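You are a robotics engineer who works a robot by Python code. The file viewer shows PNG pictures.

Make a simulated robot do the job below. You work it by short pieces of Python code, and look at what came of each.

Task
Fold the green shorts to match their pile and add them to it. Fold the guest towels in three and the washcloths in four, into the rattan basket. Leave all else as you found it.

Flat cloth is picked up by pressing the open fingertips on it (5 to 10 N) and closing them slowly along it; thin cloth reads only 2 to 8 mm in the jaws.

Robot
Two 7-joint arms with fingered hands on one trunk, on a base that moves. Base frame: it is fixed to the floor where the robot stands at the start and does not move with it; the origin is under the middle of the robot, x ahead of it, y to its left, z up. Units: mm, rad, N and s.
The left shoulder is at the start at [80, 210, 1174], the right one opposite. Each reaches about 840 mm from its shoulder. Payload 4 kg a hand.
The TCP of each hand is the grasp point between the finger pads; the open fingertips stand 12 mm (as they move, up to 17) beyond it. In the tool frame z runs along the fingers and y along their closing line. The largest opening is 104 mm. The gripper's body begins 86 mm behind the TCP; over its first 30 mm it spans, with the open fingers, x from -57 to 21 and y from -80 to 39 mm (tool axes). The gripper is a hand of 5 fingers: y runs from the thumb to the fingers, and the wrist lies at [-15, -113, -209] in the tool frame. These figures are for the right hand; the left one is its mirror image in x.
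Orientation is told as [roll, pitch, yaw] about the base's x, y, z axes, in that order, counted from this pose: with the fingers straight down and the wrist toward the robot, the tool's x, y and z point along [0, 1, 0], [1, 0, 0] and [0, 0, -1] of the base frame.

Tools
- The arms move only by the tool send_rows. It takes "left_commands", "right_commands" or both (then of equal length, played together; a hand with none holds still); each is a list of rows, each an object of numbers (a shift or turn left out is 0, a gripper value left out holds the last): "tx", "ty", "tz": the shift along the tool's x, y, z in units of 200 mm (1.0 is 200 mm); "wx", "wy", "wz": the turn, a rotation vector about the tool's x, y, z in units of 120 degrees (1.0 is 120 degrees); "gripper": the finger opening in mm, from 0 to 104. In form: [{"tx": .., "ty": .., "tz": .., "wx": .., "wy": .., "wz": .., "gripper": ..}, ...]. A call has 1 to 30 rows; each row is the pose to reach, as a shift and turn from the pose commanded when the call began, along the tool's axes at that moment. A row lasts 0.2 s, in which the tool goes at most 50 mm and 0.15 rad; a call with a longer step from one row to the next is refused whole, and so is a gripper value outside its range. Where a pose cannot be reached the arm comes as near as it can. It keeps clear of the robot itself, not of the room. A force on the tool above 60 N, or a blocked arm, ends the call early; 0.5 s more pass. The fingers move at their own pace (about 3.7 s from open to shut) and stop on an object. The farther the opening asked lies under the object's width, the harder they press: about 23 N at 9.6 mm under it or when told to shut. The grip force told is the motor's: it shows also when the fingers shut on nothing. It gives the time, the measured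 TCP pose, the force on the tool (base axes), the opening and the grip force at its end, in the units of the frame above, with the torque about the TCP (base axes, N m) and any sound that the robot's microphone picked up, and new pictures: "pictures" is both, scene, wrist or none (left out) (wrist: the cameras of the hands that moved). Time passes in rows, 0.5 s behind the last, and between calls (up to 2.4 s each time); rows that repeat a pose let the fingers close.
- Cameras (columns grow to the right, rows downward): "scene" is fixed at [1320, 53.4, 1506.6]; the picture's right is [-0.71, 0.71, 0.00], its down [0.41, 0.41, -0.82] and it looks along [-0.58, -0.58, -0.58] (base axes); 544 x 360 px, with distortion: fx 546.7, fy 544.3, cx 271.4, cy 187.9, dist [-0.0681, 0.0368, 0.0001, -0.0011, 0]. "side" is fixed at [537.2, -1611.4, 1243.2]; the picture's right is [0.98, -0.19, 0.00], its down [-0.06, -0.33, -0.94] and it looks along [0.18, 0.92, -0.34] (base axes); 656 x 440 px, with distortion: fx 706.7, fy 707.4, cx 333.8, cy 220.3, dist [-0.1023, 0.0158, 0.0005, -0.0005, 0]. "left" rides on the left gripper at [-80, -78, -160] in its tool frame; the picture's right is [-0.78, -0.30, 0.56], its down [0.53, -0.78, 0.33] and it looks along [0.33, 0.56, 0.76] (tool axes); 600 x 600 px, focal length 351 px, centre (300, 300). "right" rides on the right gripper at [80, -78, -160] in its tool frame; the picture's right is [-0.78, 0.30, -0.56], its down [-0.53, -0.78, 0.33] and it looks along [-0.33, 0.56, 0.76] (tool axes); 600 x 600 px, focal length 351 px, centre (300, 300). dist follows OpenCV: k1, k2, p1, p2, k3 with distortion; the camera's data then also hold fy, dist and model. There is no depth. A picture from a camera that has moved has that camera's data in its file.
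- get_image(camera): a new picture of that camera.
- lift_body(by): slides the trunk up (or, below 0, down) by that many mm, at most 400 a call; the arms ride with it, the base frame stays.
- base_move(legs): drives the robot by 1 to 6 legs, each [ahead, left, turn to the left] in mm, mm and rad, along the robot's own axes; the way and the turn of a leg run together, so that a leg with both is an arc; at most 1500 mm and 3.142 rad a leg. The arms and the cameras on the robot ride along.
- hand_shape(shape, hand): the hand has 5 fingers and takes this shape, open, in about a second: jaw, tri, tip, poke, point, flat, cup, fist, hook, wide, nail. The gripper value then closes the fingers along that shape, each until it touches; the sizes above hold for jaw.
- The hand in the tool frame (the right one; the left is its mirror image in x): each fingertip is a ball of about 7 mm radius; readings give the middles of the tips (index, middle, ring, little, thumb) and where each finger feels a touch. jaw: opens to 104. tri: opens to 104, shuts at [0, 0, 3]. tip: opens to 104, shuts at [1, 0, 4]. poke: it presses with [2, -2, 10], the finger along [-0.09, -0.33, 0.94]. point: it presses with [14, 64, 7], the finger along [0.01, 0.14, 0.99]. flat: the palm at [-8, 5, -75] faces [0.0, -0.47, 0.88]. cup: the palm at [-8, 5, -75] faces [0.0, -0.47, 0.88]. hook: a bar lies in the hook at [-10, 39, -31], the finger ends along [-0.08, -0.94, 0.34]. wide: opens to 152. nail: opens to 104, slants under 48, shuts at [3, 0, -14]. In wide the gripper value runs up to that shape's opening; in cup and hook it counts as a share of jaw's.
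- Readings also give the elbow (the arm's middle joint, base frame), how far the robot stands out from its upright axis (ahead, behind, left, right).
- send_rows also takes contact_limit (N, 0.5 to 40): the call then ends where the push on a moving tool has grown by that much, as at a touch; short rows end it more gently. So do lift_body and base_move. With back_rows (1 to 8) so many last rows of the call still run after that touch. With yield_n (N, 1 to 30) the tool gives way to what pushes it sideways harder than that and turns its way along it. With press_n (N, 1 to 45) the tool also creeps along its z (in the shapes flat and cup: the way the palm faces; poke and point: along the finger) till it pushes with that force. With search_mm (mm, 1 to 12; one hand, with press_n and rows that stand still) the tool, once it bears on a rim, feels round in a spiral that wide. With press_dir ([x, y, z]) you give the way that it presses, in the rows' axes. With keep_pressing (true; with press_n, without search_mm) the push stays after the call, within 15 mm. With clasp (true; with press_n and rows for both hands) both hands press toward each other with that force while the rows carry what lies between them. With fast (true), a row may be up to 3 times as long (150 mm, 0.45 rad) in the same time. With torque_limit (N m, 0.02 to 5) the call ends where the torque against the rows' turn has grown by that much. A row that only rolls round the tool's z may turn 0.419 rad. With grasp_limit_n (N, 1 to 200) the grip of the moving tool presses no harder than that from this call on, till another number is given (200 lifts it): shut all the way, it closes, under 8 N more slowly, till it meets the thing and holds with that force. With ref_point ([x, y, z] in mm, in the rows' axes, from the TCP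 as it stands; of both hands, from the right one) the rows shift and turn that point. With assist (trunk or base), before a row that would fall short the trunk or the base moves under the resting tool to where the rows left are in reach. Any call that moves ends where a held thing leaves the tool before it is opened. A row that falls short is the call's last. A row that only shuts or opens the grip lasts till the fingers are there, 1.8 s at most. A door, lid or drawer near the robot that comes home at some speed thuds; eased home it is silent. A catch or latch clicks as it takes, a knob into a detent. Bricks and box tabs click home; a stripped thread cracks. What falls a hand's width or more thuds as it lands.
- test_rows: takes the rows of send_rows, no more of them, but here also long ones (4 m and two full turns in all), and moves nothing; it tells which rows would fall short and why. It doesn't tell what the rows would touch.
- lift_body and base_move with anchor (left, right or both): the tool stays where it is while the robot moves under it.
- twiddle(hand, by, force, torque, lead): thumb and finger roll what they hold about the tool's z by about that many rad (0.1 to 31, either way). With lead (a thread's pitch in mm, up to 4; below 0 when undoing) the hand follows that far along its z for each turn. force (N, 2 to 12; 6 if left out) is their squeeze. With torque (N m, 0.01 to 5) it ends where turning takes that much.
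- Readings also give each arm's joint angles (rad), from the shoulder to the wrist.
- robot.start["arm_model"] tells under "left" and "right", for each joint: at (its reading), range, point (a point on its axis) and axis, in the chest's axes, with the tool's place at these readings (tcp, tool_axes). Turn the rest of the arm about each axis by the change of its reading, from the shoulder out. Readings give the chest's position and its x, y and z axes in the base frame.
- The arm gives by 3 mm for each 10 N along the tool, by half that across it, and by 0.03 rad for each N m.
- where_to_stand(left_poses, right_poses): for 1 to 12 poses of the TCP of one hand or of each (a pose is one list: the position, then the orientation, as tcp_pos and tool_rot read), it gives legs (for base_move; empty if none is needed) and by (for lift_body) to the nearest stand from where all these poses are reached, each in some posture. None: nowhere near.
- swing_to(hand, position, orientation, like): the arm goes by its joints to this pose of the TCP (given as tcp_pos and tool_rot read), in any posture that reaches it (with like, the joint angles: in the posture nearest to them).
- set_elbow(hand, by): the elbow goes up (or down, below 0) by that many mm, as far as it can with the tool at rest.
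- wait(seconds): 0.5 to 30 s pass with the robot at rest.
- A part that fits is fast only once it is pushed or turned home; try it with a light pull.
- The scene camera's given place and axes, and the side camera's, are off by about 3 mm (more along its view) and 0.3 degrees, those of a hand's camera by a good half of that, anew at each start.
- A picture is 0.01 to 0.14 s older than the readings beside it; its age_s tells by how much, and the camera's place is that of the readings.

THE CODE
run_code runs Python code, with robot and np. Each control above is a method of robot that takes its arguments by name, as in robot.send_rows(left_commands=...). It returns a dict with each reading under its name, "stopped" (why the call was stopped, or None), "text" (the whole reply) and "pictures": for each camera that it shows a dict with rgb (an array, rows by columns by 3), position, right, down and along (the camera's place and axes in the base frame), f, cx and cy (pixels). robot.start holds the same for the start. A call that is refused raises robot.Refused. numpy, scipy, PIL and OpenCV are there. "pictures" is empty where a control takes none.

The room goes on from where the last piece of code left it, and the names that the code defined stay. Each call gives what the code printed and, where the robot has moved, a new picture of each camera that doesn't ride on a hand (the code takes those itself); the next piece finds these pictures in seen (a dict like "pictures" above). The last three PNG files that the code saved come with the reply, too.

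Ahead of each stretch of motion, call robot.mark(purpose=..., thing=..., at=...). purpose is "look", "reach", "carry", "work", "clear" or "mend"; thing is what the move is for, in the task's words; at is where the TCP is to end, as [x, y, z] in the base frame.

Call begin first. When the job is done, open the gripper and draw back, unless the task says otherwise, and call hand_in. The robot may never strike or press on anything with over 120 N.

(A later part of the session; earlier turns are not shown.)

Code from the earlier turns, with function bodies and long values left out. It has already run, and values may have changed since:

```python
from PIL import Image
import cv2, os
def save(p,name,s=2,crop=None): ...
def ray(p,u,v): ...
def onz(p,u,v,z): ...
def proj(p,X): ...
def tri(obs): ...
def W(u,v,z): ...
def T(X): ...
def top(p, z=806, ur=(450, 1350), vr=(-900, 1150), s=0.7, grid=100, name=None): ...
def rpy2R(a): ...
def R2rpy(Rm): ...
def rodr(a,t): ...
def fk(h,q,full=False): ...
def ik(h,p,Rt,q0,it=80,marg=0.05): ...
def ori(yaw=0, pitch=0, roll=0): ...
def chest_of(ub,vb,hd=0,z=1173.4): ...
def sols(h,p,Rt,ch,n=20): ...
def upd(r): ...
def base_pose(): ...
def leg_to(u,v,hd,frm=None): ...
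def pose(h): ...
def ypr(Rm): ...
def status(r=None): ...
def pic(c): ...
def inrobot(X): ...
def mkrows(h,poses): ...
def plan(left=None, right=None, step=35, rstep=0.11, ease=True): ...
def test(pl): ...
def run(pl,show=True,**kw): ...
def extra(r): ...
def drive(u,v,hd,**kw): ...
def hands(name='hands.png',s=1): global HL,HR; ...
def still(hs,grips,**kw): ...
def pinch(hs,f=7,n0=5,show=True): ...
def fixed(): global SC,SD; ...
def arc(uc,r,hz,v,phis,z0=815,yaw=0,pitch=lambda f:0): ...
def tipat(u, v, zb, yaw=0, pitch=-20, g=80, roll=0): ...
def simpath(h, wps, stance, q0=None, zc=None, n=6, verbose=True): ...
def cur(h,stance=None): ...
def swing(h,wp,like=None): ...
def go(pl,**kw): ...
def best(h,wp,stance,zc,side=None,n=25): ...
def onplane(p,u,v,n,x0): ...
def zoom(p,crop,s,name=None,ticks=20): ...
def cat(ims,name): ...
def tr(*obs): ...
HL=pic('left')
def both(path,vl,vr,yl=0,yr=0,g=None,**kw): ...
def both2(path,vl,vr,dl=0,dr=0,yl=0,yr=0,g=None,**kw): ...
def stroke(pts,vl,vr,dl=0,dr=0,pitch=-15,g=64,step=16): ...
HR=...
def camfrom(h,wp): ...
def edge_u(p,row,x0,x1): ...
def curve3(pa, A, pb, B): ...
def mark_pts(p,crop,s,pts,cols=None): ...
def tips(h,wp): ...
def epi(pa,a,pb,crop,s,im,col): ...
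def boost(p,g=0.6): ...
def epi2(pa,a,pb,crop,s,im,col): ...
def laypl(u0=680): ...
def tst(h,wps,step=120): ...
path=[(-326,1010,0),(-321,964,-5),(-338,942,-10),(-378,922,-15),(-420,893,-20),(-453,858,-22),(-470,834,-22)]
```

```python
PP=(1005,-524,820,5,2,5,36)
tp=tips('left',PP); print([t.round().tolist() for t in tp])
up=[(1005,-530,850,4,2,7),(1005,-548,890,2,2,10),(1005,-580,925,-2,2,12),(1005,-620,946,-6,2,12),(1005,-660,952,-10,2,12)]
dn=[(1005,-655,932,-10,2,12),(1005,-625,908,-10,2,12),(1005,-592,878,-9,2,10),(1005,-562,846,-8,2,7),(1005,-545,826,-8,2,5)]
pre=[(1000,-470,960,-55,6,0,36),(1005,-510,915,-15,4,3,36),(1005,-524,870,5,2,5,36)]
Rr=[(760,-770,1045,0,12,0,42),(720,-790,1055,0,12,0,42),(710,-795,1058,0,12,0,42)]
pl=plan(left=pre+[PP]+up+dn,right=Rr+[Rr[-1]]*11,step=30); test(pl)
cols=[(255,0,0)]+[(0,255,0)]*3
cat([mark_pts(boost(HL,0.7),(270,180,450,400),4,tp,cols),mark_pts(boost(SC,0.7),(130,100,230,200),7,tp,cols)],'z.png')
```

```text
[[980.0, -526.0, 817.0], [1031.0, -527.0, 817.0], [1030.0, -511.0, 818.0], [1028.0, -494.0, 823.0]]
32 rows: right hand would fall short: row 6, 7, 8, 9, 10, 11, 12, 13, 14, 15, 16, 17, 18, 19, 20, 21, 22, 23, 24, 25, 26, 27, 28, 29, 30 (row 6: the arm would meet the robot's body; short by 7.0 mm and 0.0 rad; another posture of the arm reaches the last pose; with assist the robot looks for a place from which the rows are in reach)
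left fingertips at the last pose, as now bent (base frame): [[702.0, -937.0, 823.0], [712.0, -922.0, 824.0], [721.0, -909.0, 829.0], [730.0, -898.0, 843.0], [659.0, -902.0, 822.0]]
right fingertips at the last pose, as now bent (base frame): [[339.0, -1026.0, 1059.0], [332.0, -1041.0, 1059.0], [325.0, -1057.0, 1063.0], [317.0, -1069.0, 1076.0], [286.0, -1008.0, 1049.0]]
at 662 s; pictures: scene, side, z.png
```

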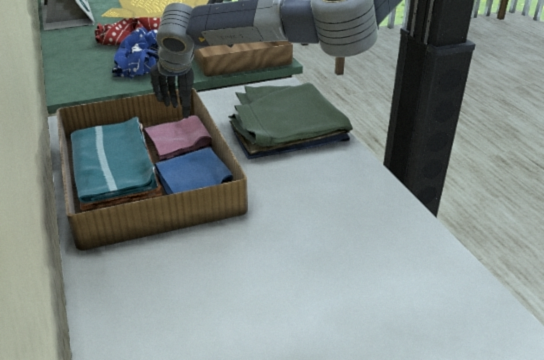

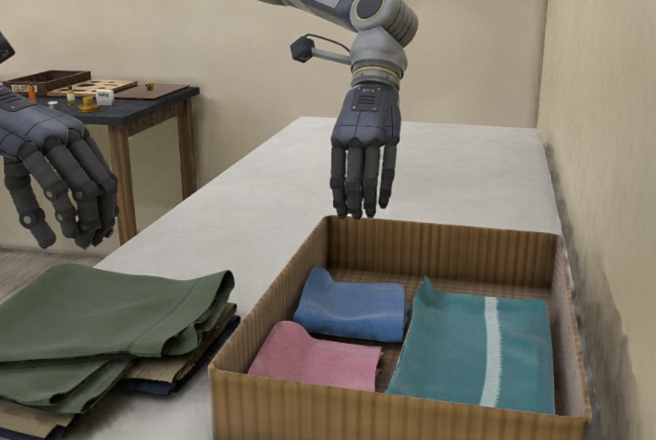

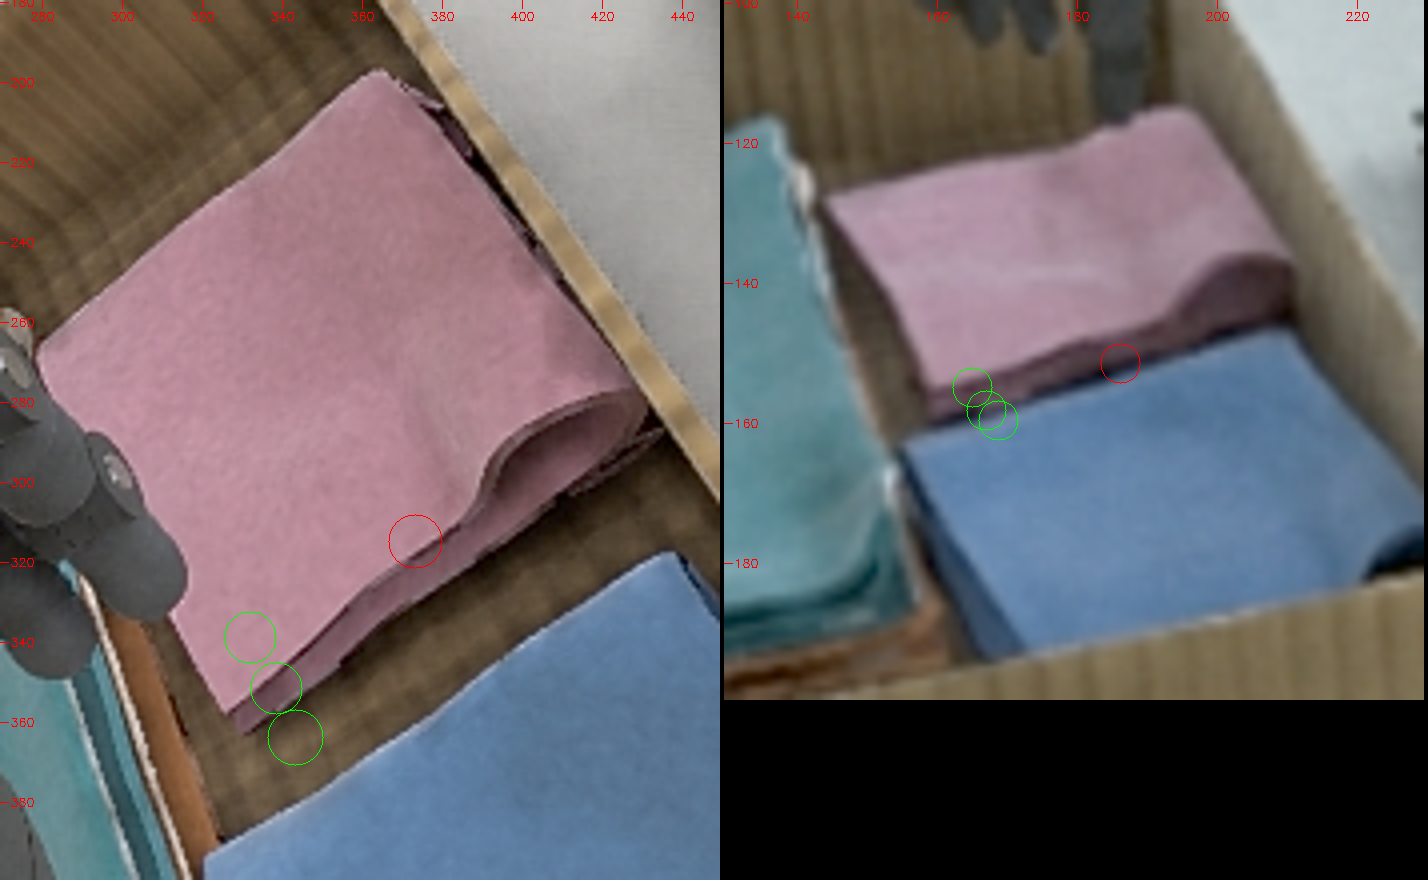

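```python
test(plan(left=pre+[PP]+up+dn,step=30))
Rr=[(800,-780,1040,0,12,0,42),(795,-820,1050,0,12,0,42),(795,-835,1052,0,12,0,42)]
pl=plan(left=pre+[PP]+up+dn,right=Rr+[Rr[-1]]*11,step=30); test(pl);
```

```text
32 rows: every row is in reach
left fingertips at the last pose, as now bent (base frame): [[702.0, -937.0, 823.0], [712.0, -922.0, 824.0], [721.0, -909.0, 829.0], [730.0, -898.0, 843.0], [659.0, -902.0, 822.0]]
32 rows: right hand would fall short: row 9, 10, 11, 12, 13, 14, 15, 16, 17, 18, 19, 20, 21, 22, 23, 24, 25, 26, 27, 28, 29, 30 (row 9: the arm would meet the robot's body; short by 4.0 mm and 0.0 rad; another posture of the arm reaches the last pose; with assist the robot looks for a place from which the rows are in reach)
left fingertips at the last pose, as now bent (base frame): [[702.0, -937.0, 823.0], [712.0, -922.0, 824.0], [721.0, -909.0, 829.0], [730.0, -898.0, 843.0], [659.0, -902.0, 822.0]]
right fingertips at the last pose, as now bent (base frame): [[399.0, -1098.0, 1054.0], [392.0, -1113.0, 1054.0], [385.0, -1129.0, 1057.0], [378.0, -1141.0, 1070.0], [346.0, -1080.0, 1043.0]]
at 662 s; pictures: scene, side
```

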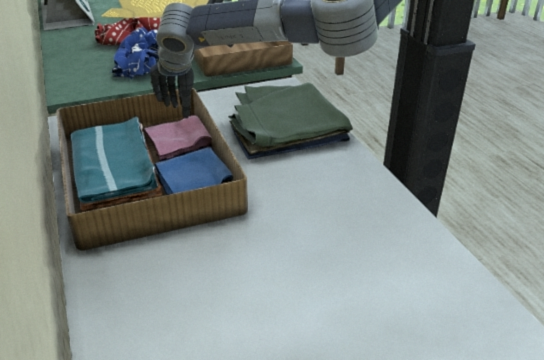

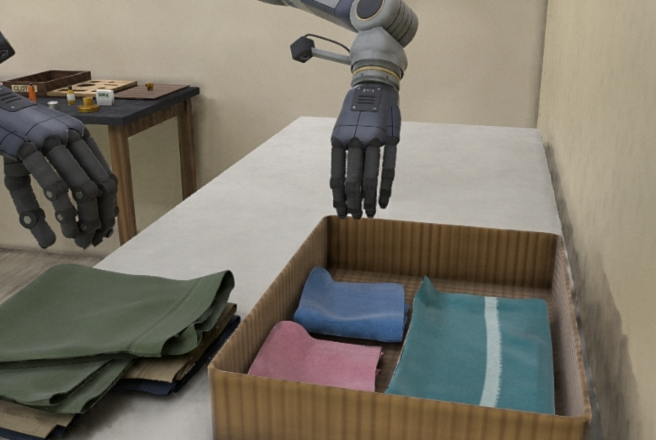

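```python
robot.mark(purpose='mend',thing='pink washcloth',at=W(1005,-524,822).tolist())
r=go(plan(left=pre,step=28))
hands('hands.png',1.0); fixed()
PP=(1005,-524,826,5,2,5,36); tp=tips('left',PP)
cat([mark_pts(boost(HL,0.7),(270,230,600,560),2.5,tp,cols),mark_pts(boost(SD,0.7),(260,250,440,400),4.5,tp,cols)],'z.png')
Image.fromarray(top(HL,820,(900,1100),(-680,-440),3.5,20)).save('top.png')
```

```text
t 665.8 base [ 4.558e+02 -4.770e+02  4.000e-01] chest z 1323.4
l [1004.  -524.9  870.2] ypr [5.1 1.9 4.5] F [-2.7  1.2 -1.8] w 37.1 g 0.1 elb [ 792. -264. 1169.] q [-0.08  1.03 -1.66  1.02  0.39 -1.18  1.52]
r [ 804.8 -736.8 1029.5] ypr [ 0.5 12.1  0.2] F [-1.4  0.4  0. ] w 41.0 g 0.0 elb [ 540. -984. 1369.] q [ 1.54  1.67 -2.42  2.44 -0.18 -0.84  1.79]
  | left joints allow a turn about the tool's z of: [1.047, -0.873]
at 666 s; pictures: scene, side, hands.png, z.png, top.png
```

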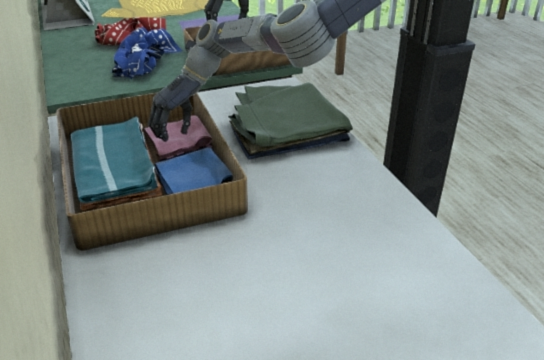

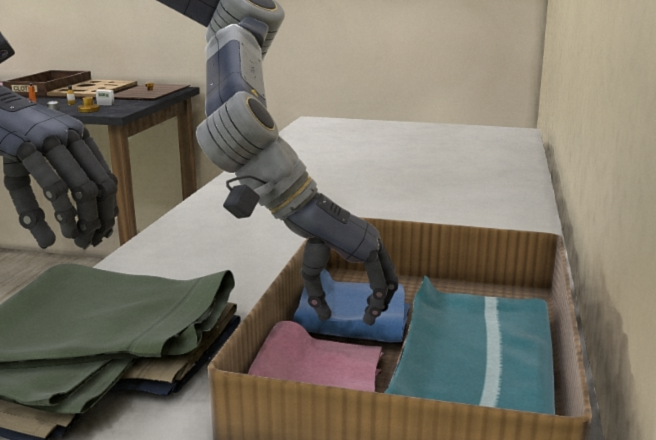

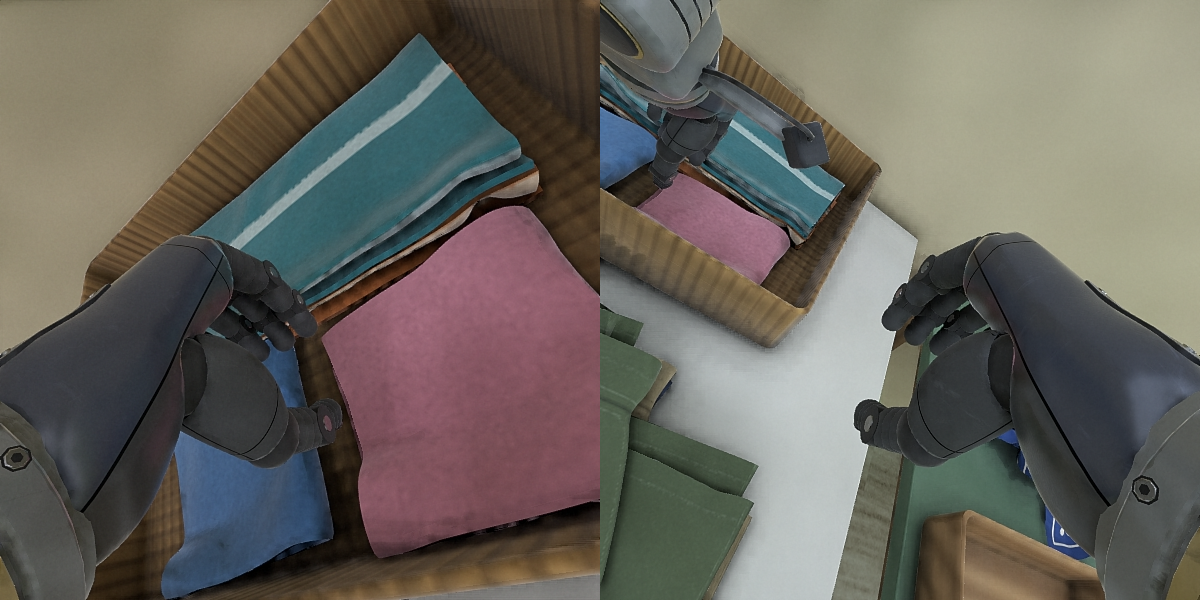

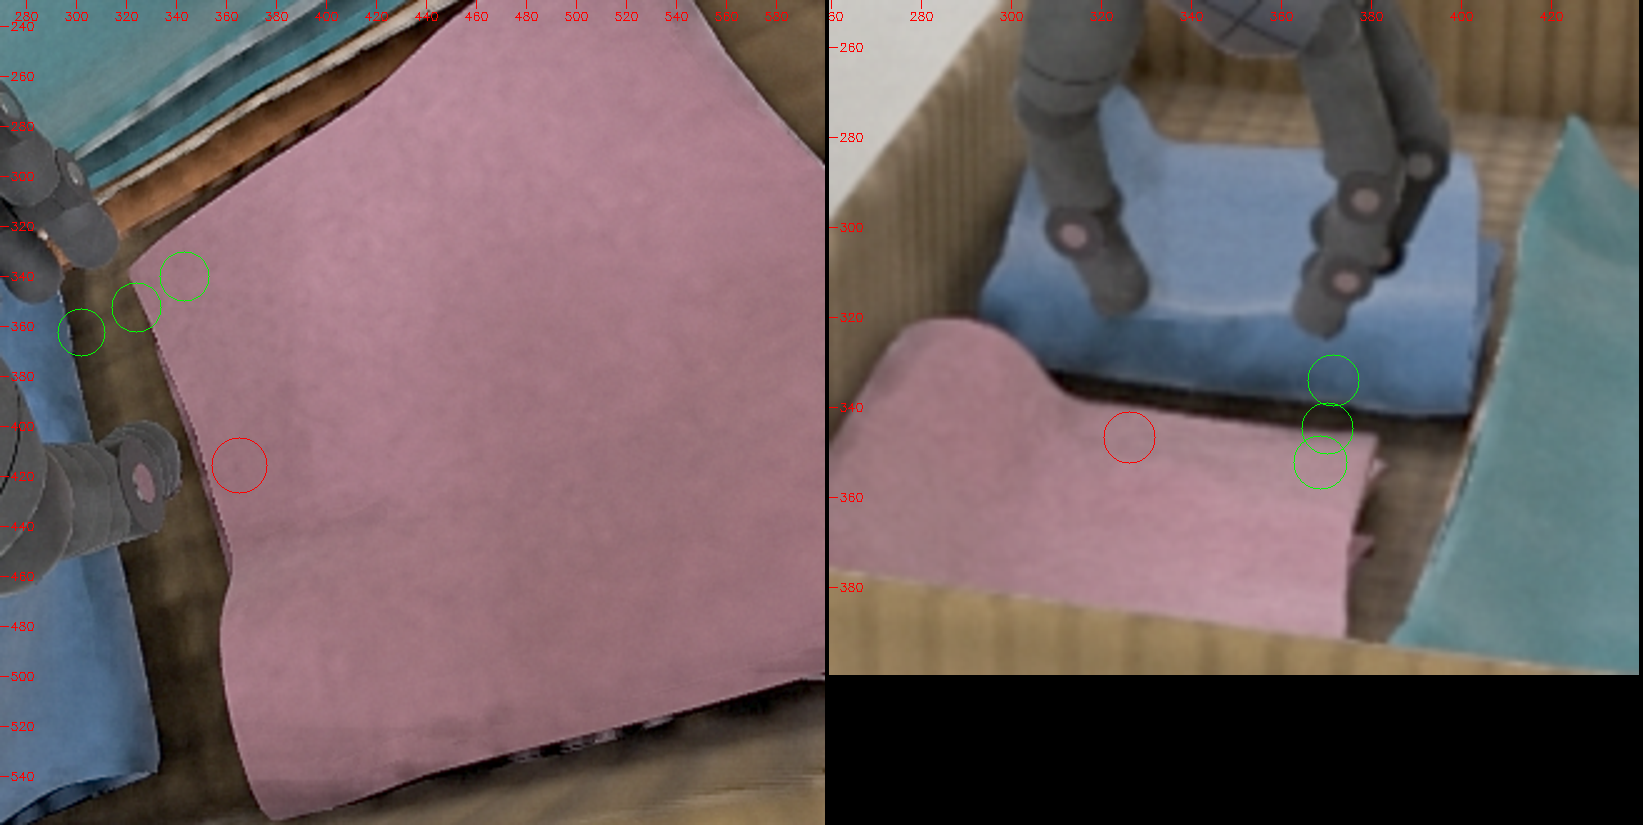

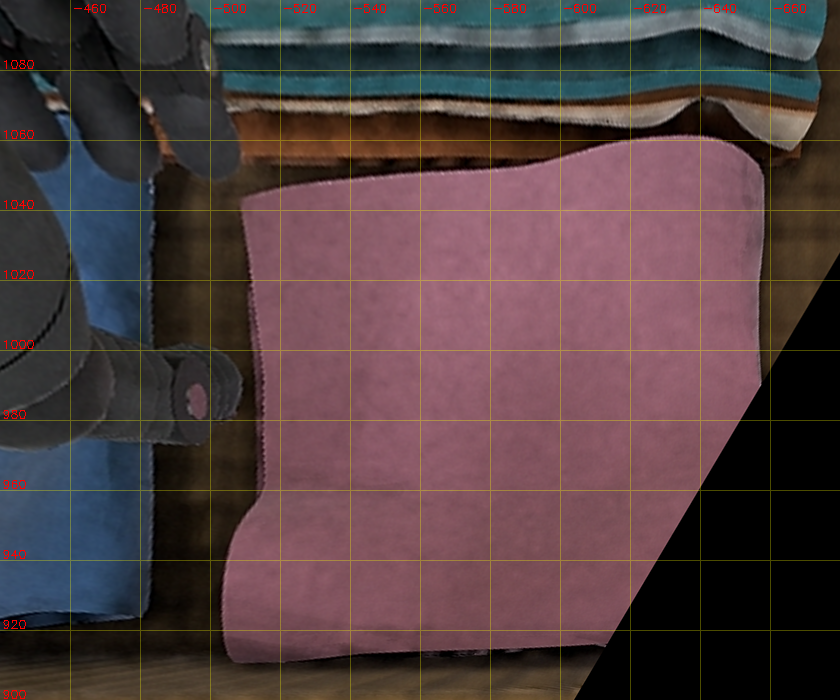

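```python
r=go(plan(left=[(1005,-525,832,5,2,5,36)],step=20),show=False)
r=pinch(['left'],f=8,n0=4)
hands('hands.png',1.0); fixed()
cat([zoom(boost(SC,0.7),(120,90,240,200),7),zoom(boost(SD,0.7),(240,260,440,410),4.5)],'z.png')
```

```text
pressed [([1005.4, -525.3, 826.7], 5.9)] None
t 671.4 base [ 4.558e+02 -4.770e+02  4.000e-01] chest z 1323.4
l [1007.5 -523.1  824. ] ypr [5.  2.4 5.3] F [-0.4  1.7  7.7] w 12.1 g 23.0 elb [ 780. -283. 1151.] q [-0.16  0.96 -1.65  0.84  0.34 -1.07  1.54]
r [ 804.5 -736.6 1029.5] ypr [ 0.5 12.2  0.2] F [-1.4  0.1 -0.2] w 41.0 g 0.0 elb [ 541. -984. 1369.] q [ 1.53  1.67 -2.42  2.44 -0.18 -0.83  1.79]
  | left_mean force: [-0.95, 1.62, 7.58]
  | right_mean force: [-1.17, 0.72, -0.12]
  | left joints allow a turn about the tool's z of: [0.873, -0.698]
at 671 s; pictures: scene, side, hands.png, z.png
```

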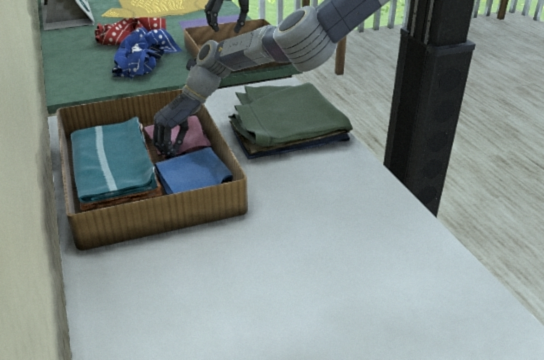

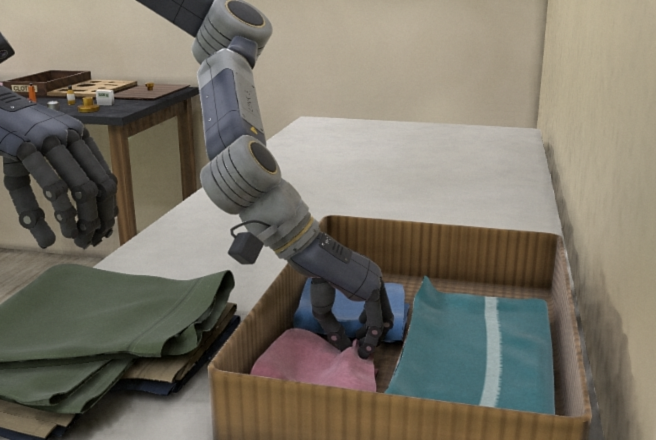

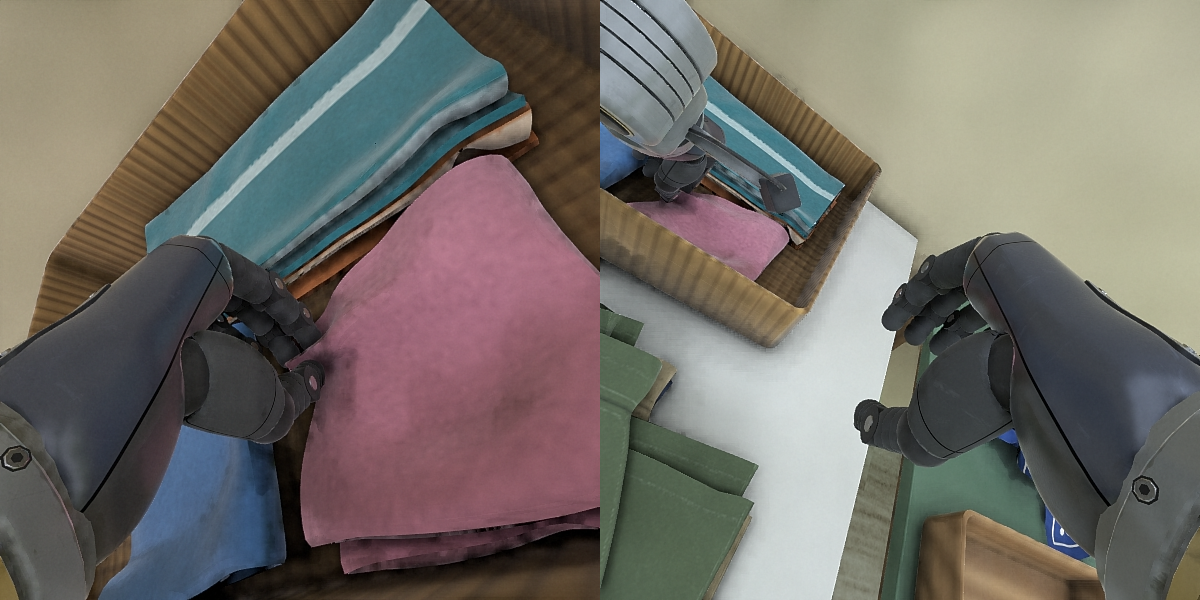

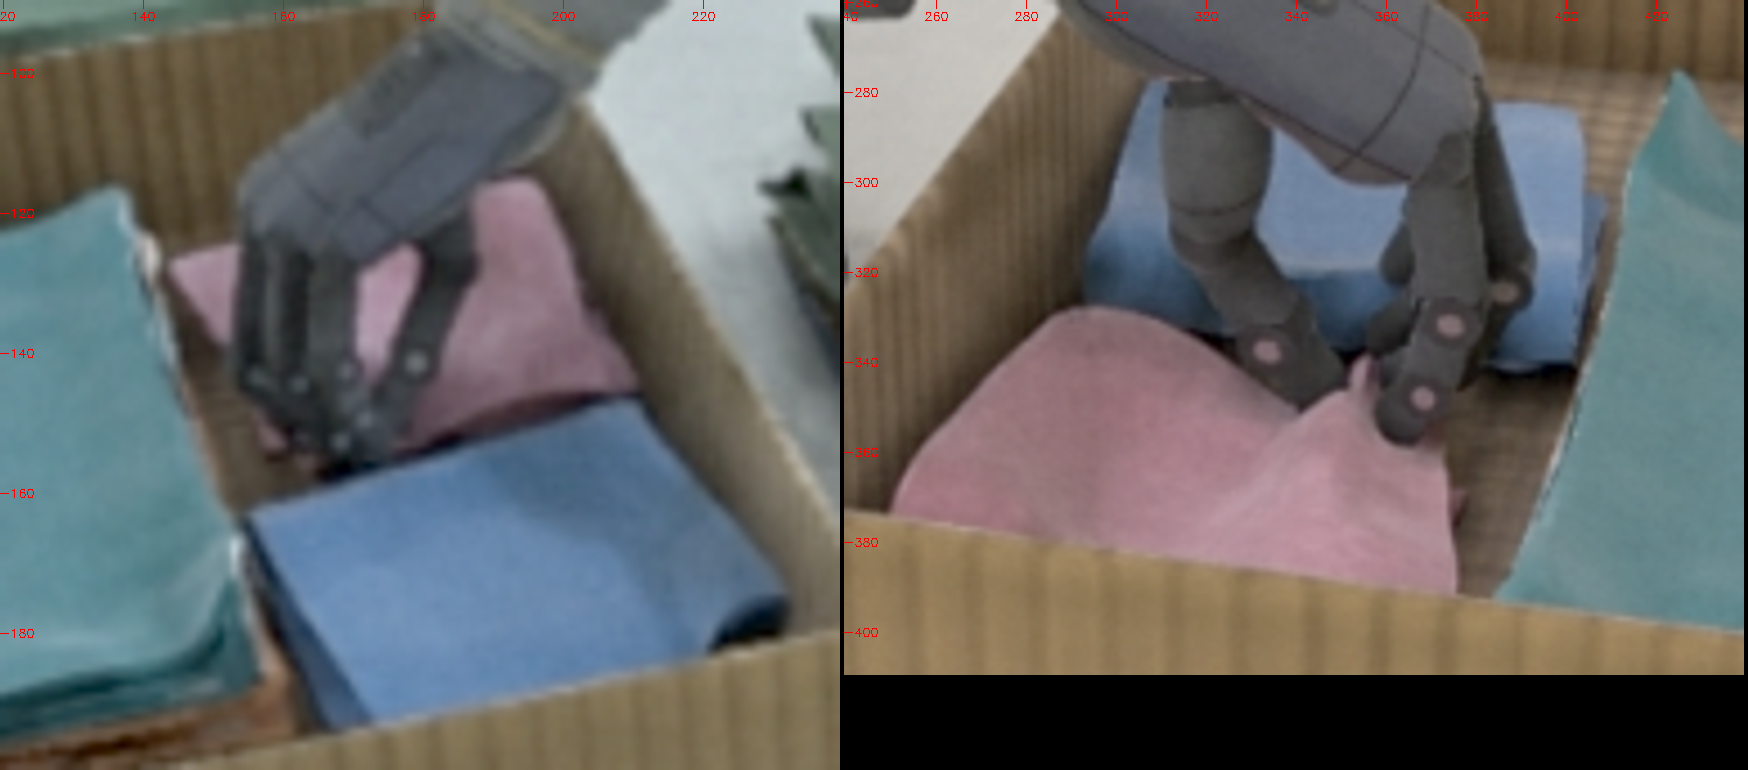

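```python
print('low near',T(onz(HL,343,572,816)).round(),'top near',T(onz(HL,308,546,835)).round())
robot.mark(purpose='mend',thing='pink washcloth',at=W(1005,-580,922).tolist())
r=go(plan(left=[(1006,-531,852,4,2,7),(1005,-550,890,2,2,10),(1003,-580,922,0,2,12)],step=18))
hands('hands.png',1.0); fixed()
cat([zoom(boost(SC,0.7),(120,70,240,190),6.5),zoom(boost(SD,0.7),(240,240,440,410),4.5)],'z.png')
```

```text
low near [ 916. -511.  816.] top near [ 929. -510.  835.]
t 673.6 base [ 4.558e+02 -4.770e+02  4.000e-01] chest z 1324.0
l [1002.  -580.3  917.7] ypr [-0.1  1.5 12.1] F [-2.4  0.4 -1.4] w 5.1 g 23.2 elb [ 798. -327. 1195.] q [-0.31  1.13 -1.55  0.88  0.48 -1.31  1.35]
r [ 804.9 -736.7 1029.5] ypr [ 0.5 12.1  0.2] F [-1.8  0.1 -0.2] w 41.0 g 0.0 elb [ 540. -984. 1369.] q [ 1.53  1.67 -2.42  2.44 -0.18 -0.84  1.79]
  | left joints allow a turn about the tool's z of: [1.745, -0.698]
at 674 s; pictures: scene, side, hands.png, z.png
```

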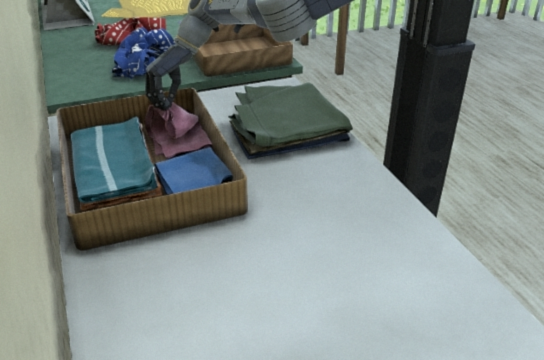

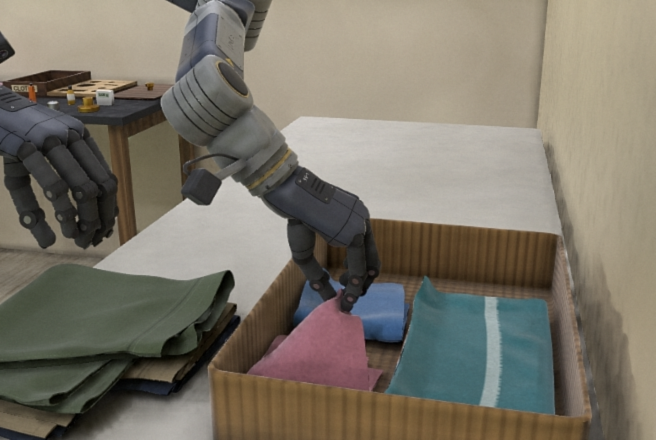

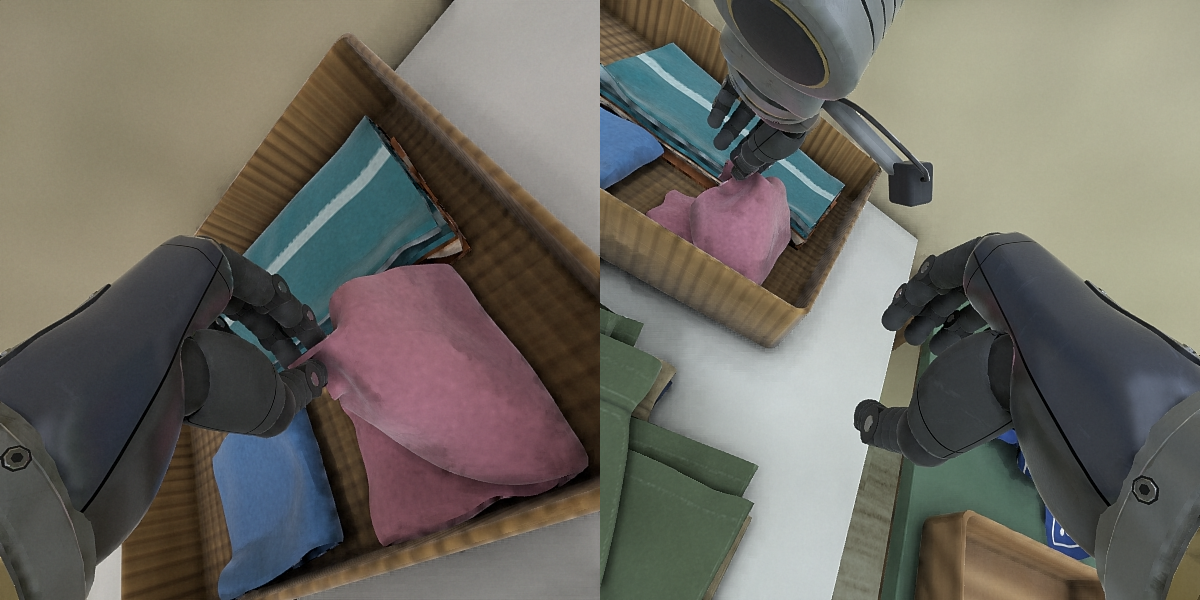

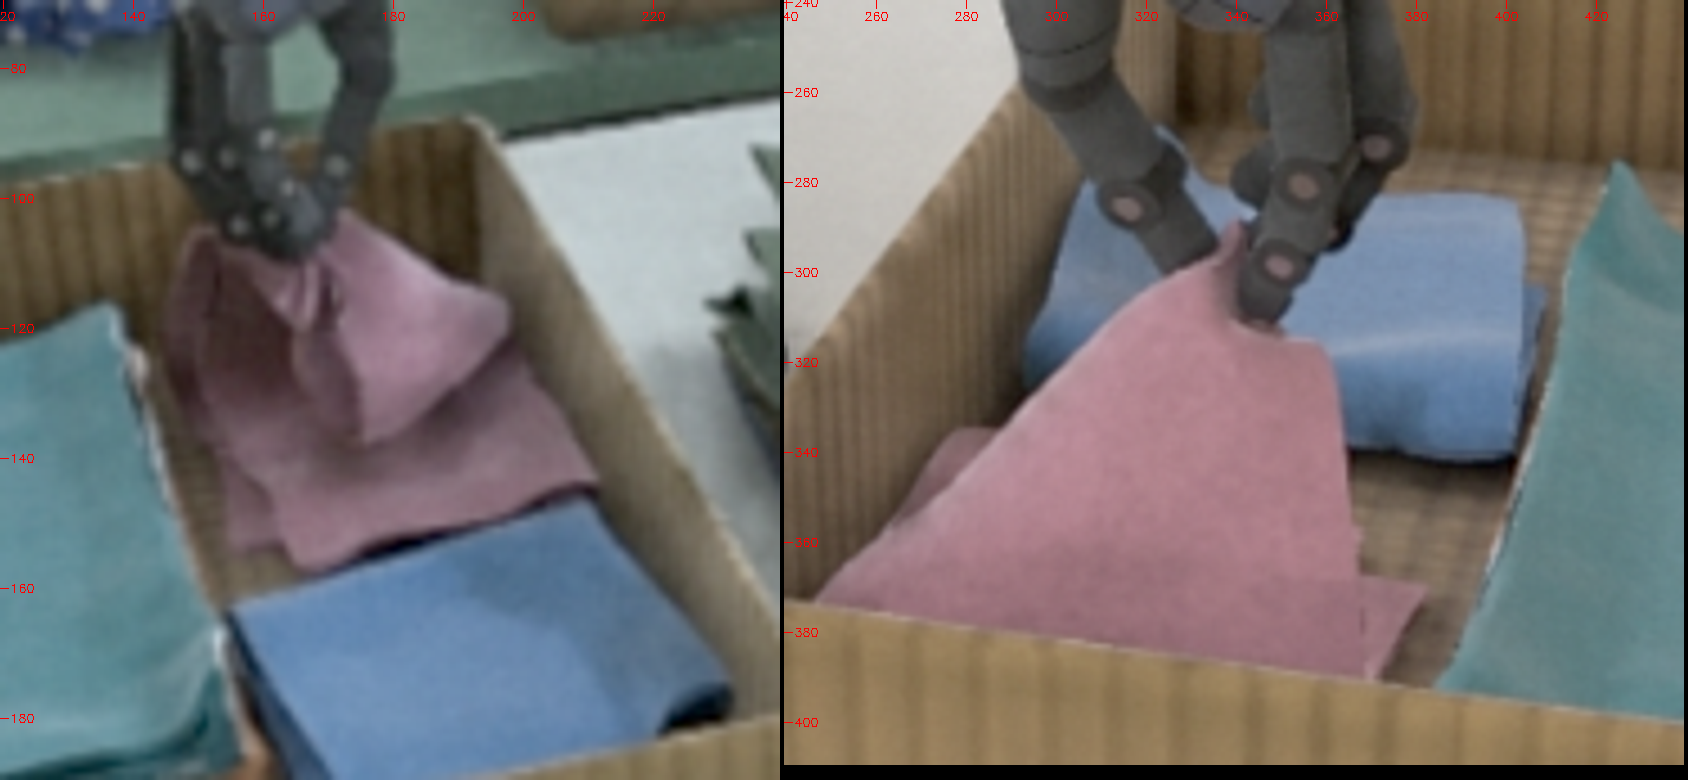

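```python
cat([zoom(boost(HR,0.6),(30,150,210,300),5,ticks=10),zoom(boost(HL,0.6),(280,250,600,560),2.5)],'z.png')
print('bottom far',T(onz(SD,382,369,812)).round(),T(onz(SC,155,154,812)).round(),tr((SD,382,369),(SC,155,154)))
print('inner far',T(onz(SC,166,157,816)).round(),T(onz(HR,46,213,816)).round(),T(onz(HR,70,190,812)).round(),tr((SC,166,157),(HR,46,213)))
print('near',T(onz(HL,384,545,818)).round(),T(onz(SC,211,143,820)).round(),tr((HL,384,545),(SC,211,144)))
cat([top(HL,816,(900,1100),(-700,-460),3,20),top(SC,816,(900,1100),(-700,-460),3,20)],'top.png')
```

```text
bottom far [1050. -542.  812.] [1052. -549.  812.] ([1051.0, -545.0, 814.0], [0.9, 0.9])
inner far [1030. -520.  816.] [ 973. -519.  816.] [1024. -513.  812.] ([1011.0, -518.0, 801.0], [22.7, 22.7])
near [ 913. -514.  818.] [ 914. -539.  820.] ([916.0, -522.0, 828.0], [2.2, 2.2])
at 674 s; pictures: z.png, top.png
```

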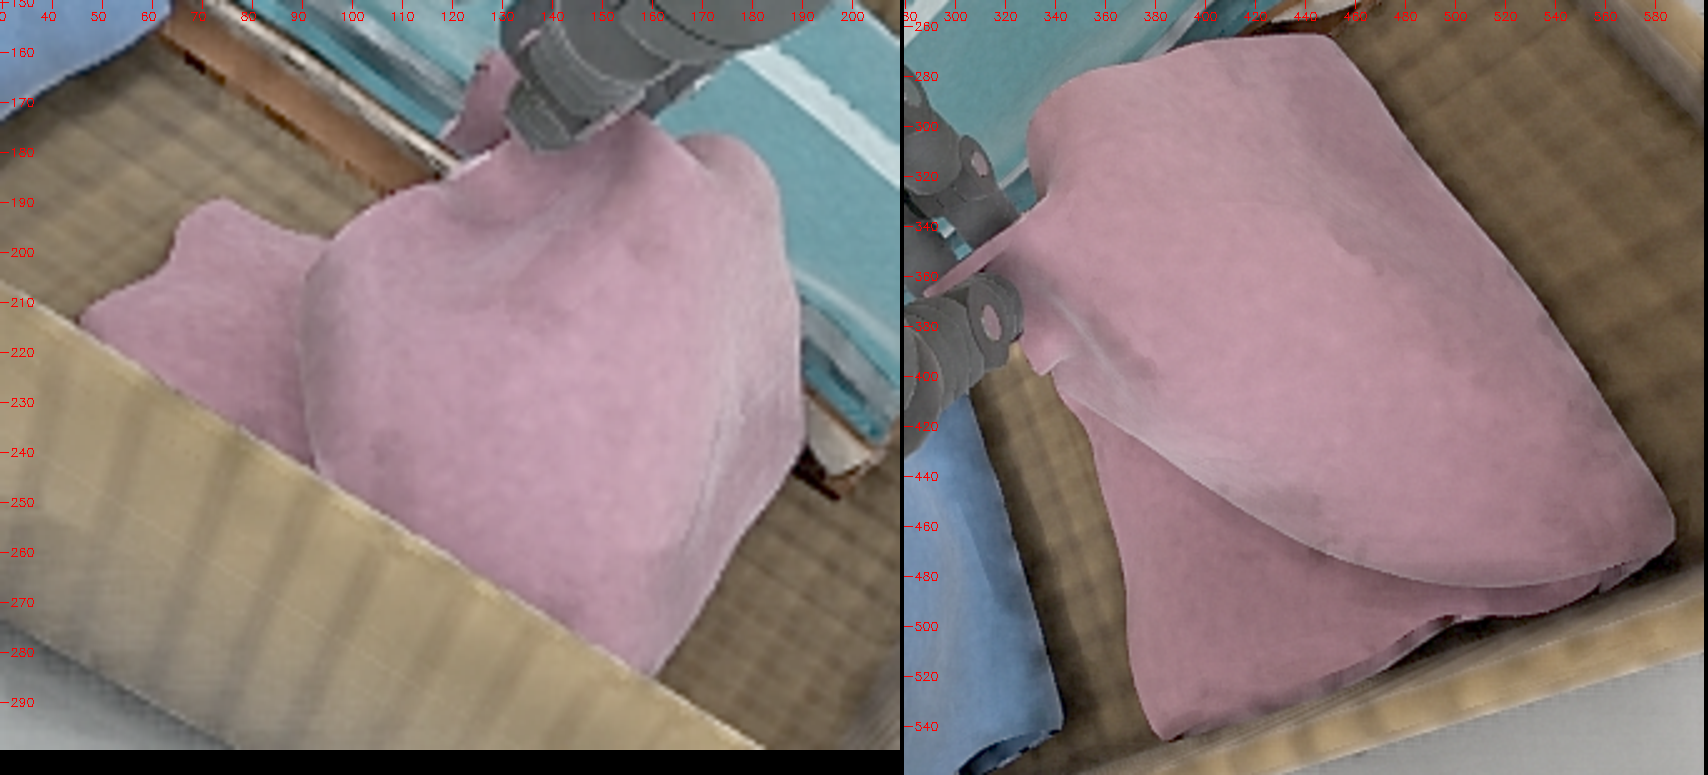

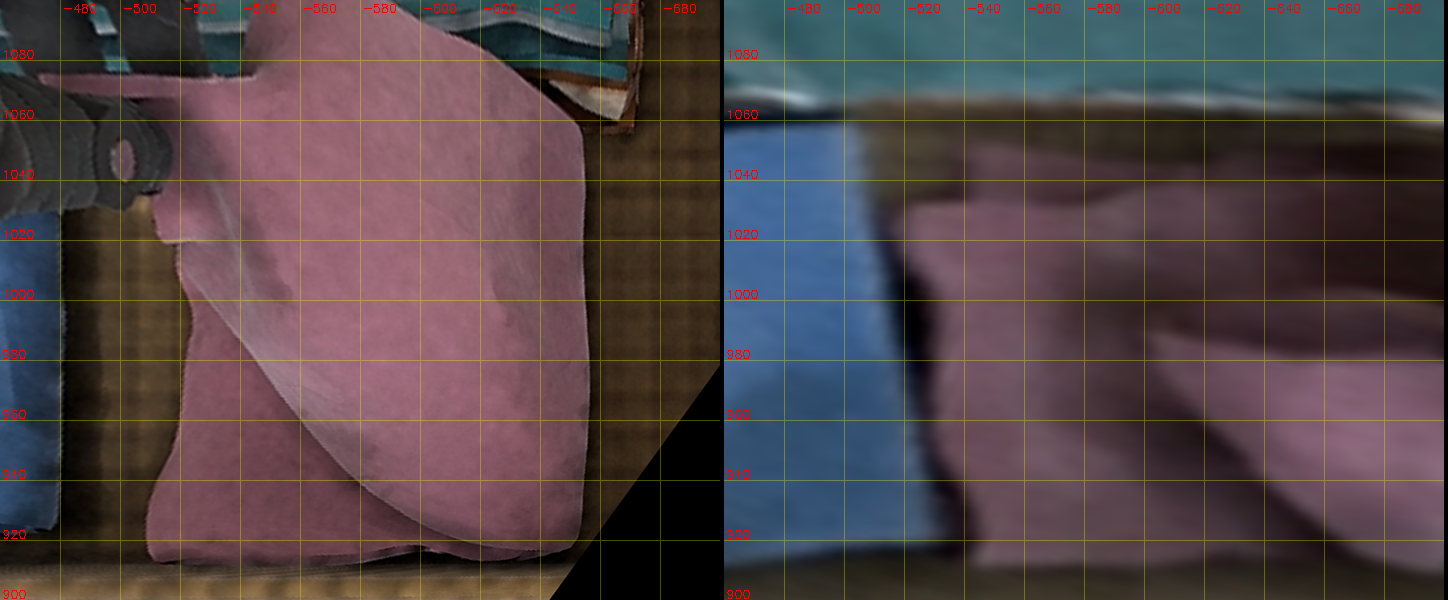

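```python
a=zoom(boost(HL,0.6),(280,300,480,520),4,ticks=10); epi2(SC,(175,138),HL,(280,300,480,520),4,a,(255,255,0))
for z in range(880,920,10):
    x,y=proj(HL,onz(SC,175,138,z)); cv2.circle(a,(int((x+.5-280)*4),int((y+.5-300)*4)),3,(0,255,0),-1)
b=zoom(boost(SD,0.6),(250,280,400,400),5,ticks=10); epi2(SC,(175,138),SD,(250,280,400,400),5,b,(255,255,0))
cat([a,b],'z.png')
for z in (840,850,860,870,880): print(z,T(onz(SC,175,138,z)).round())
print('bulge',tr((SC,197,118),(HL,430,455)))
```

```text
840 [ 998. -560.  840.]
850 [1000. -542.  850.]
860 [1003. -525.  860.]
870 [1006. -507.  870.]
880 [1008. -490.  880.]
bulge ([938.0, -596.0, 865.0], [6.6, 6.6])
at 674 s; pictures: z.png
```

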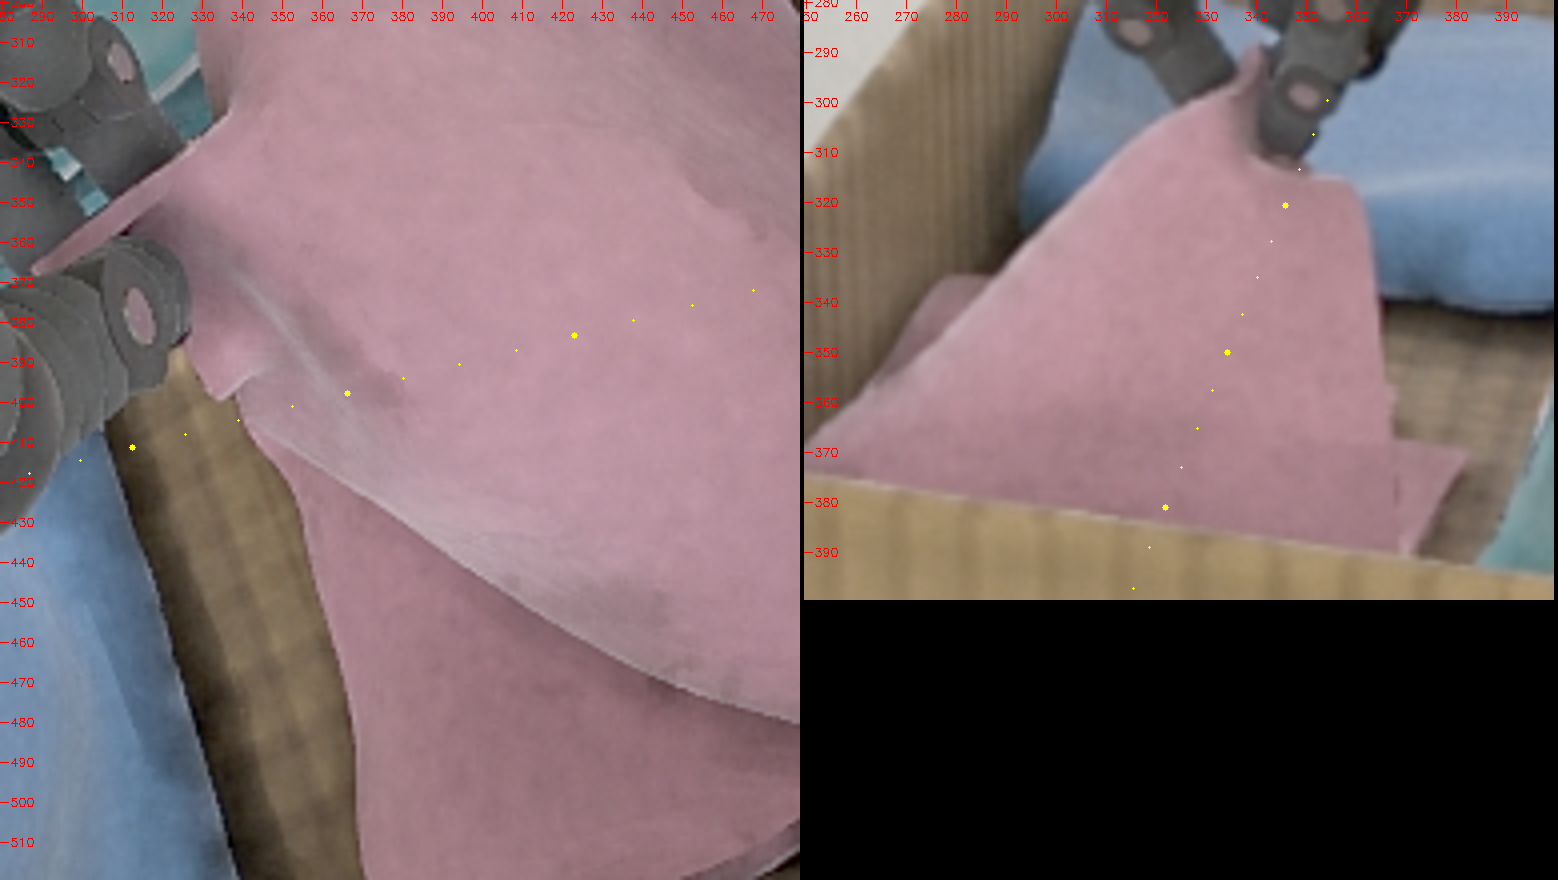

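```python
robot.mark(purpose='mend',thing='pink washcloth',at=W(1005,-668,955).tolist())
r=go(plan(left=[(1004,-622,946,-3,0,12),(1005,-668,955,-6,0,12)],step=18))
hands('hands.png',1.0); fixed()
cat([zoom(boost(SC,0.7),(120,50,240,180),6),zoom(boost(SD,0.7),(230,240,440,410),4.5)],'z.png')
cat([top(HL,816,(900,1100),(-720,-460),3,20),top(SC,816,(900,1100),(-720,-460),3,20)],'top.png')
```

```text
t 675.7 base [ 4.558e+02 -4.770e+02  4.000e-01] chest z 1324.2
l [1005.4 -669.   954.9] ypr [-6.1 -0.1 12. ] F [-3.3  2.8 -0.2] w 4.3 g 22.8 elb [ 779. -410. 1226.] q [-0.61  1.25 -1.46  0.52  0.62 -1.22  1.16]
r [ 804.9 -736.8 1029.4] ypr [ 0.5 12.1  0.2] F [-1.5 -0.1 -1.2] w 41.0 g 0.0 elb [ 541. -985. 1368.] q [ 1.53  1.67 -2.42  2.44 -0.18 -0.84  1.79]
  | left joints allow a turn about the tool's z of: [1.396, -0.349]
at 676 s; pictures: scene, side, hands.png, z.png, top.png
```

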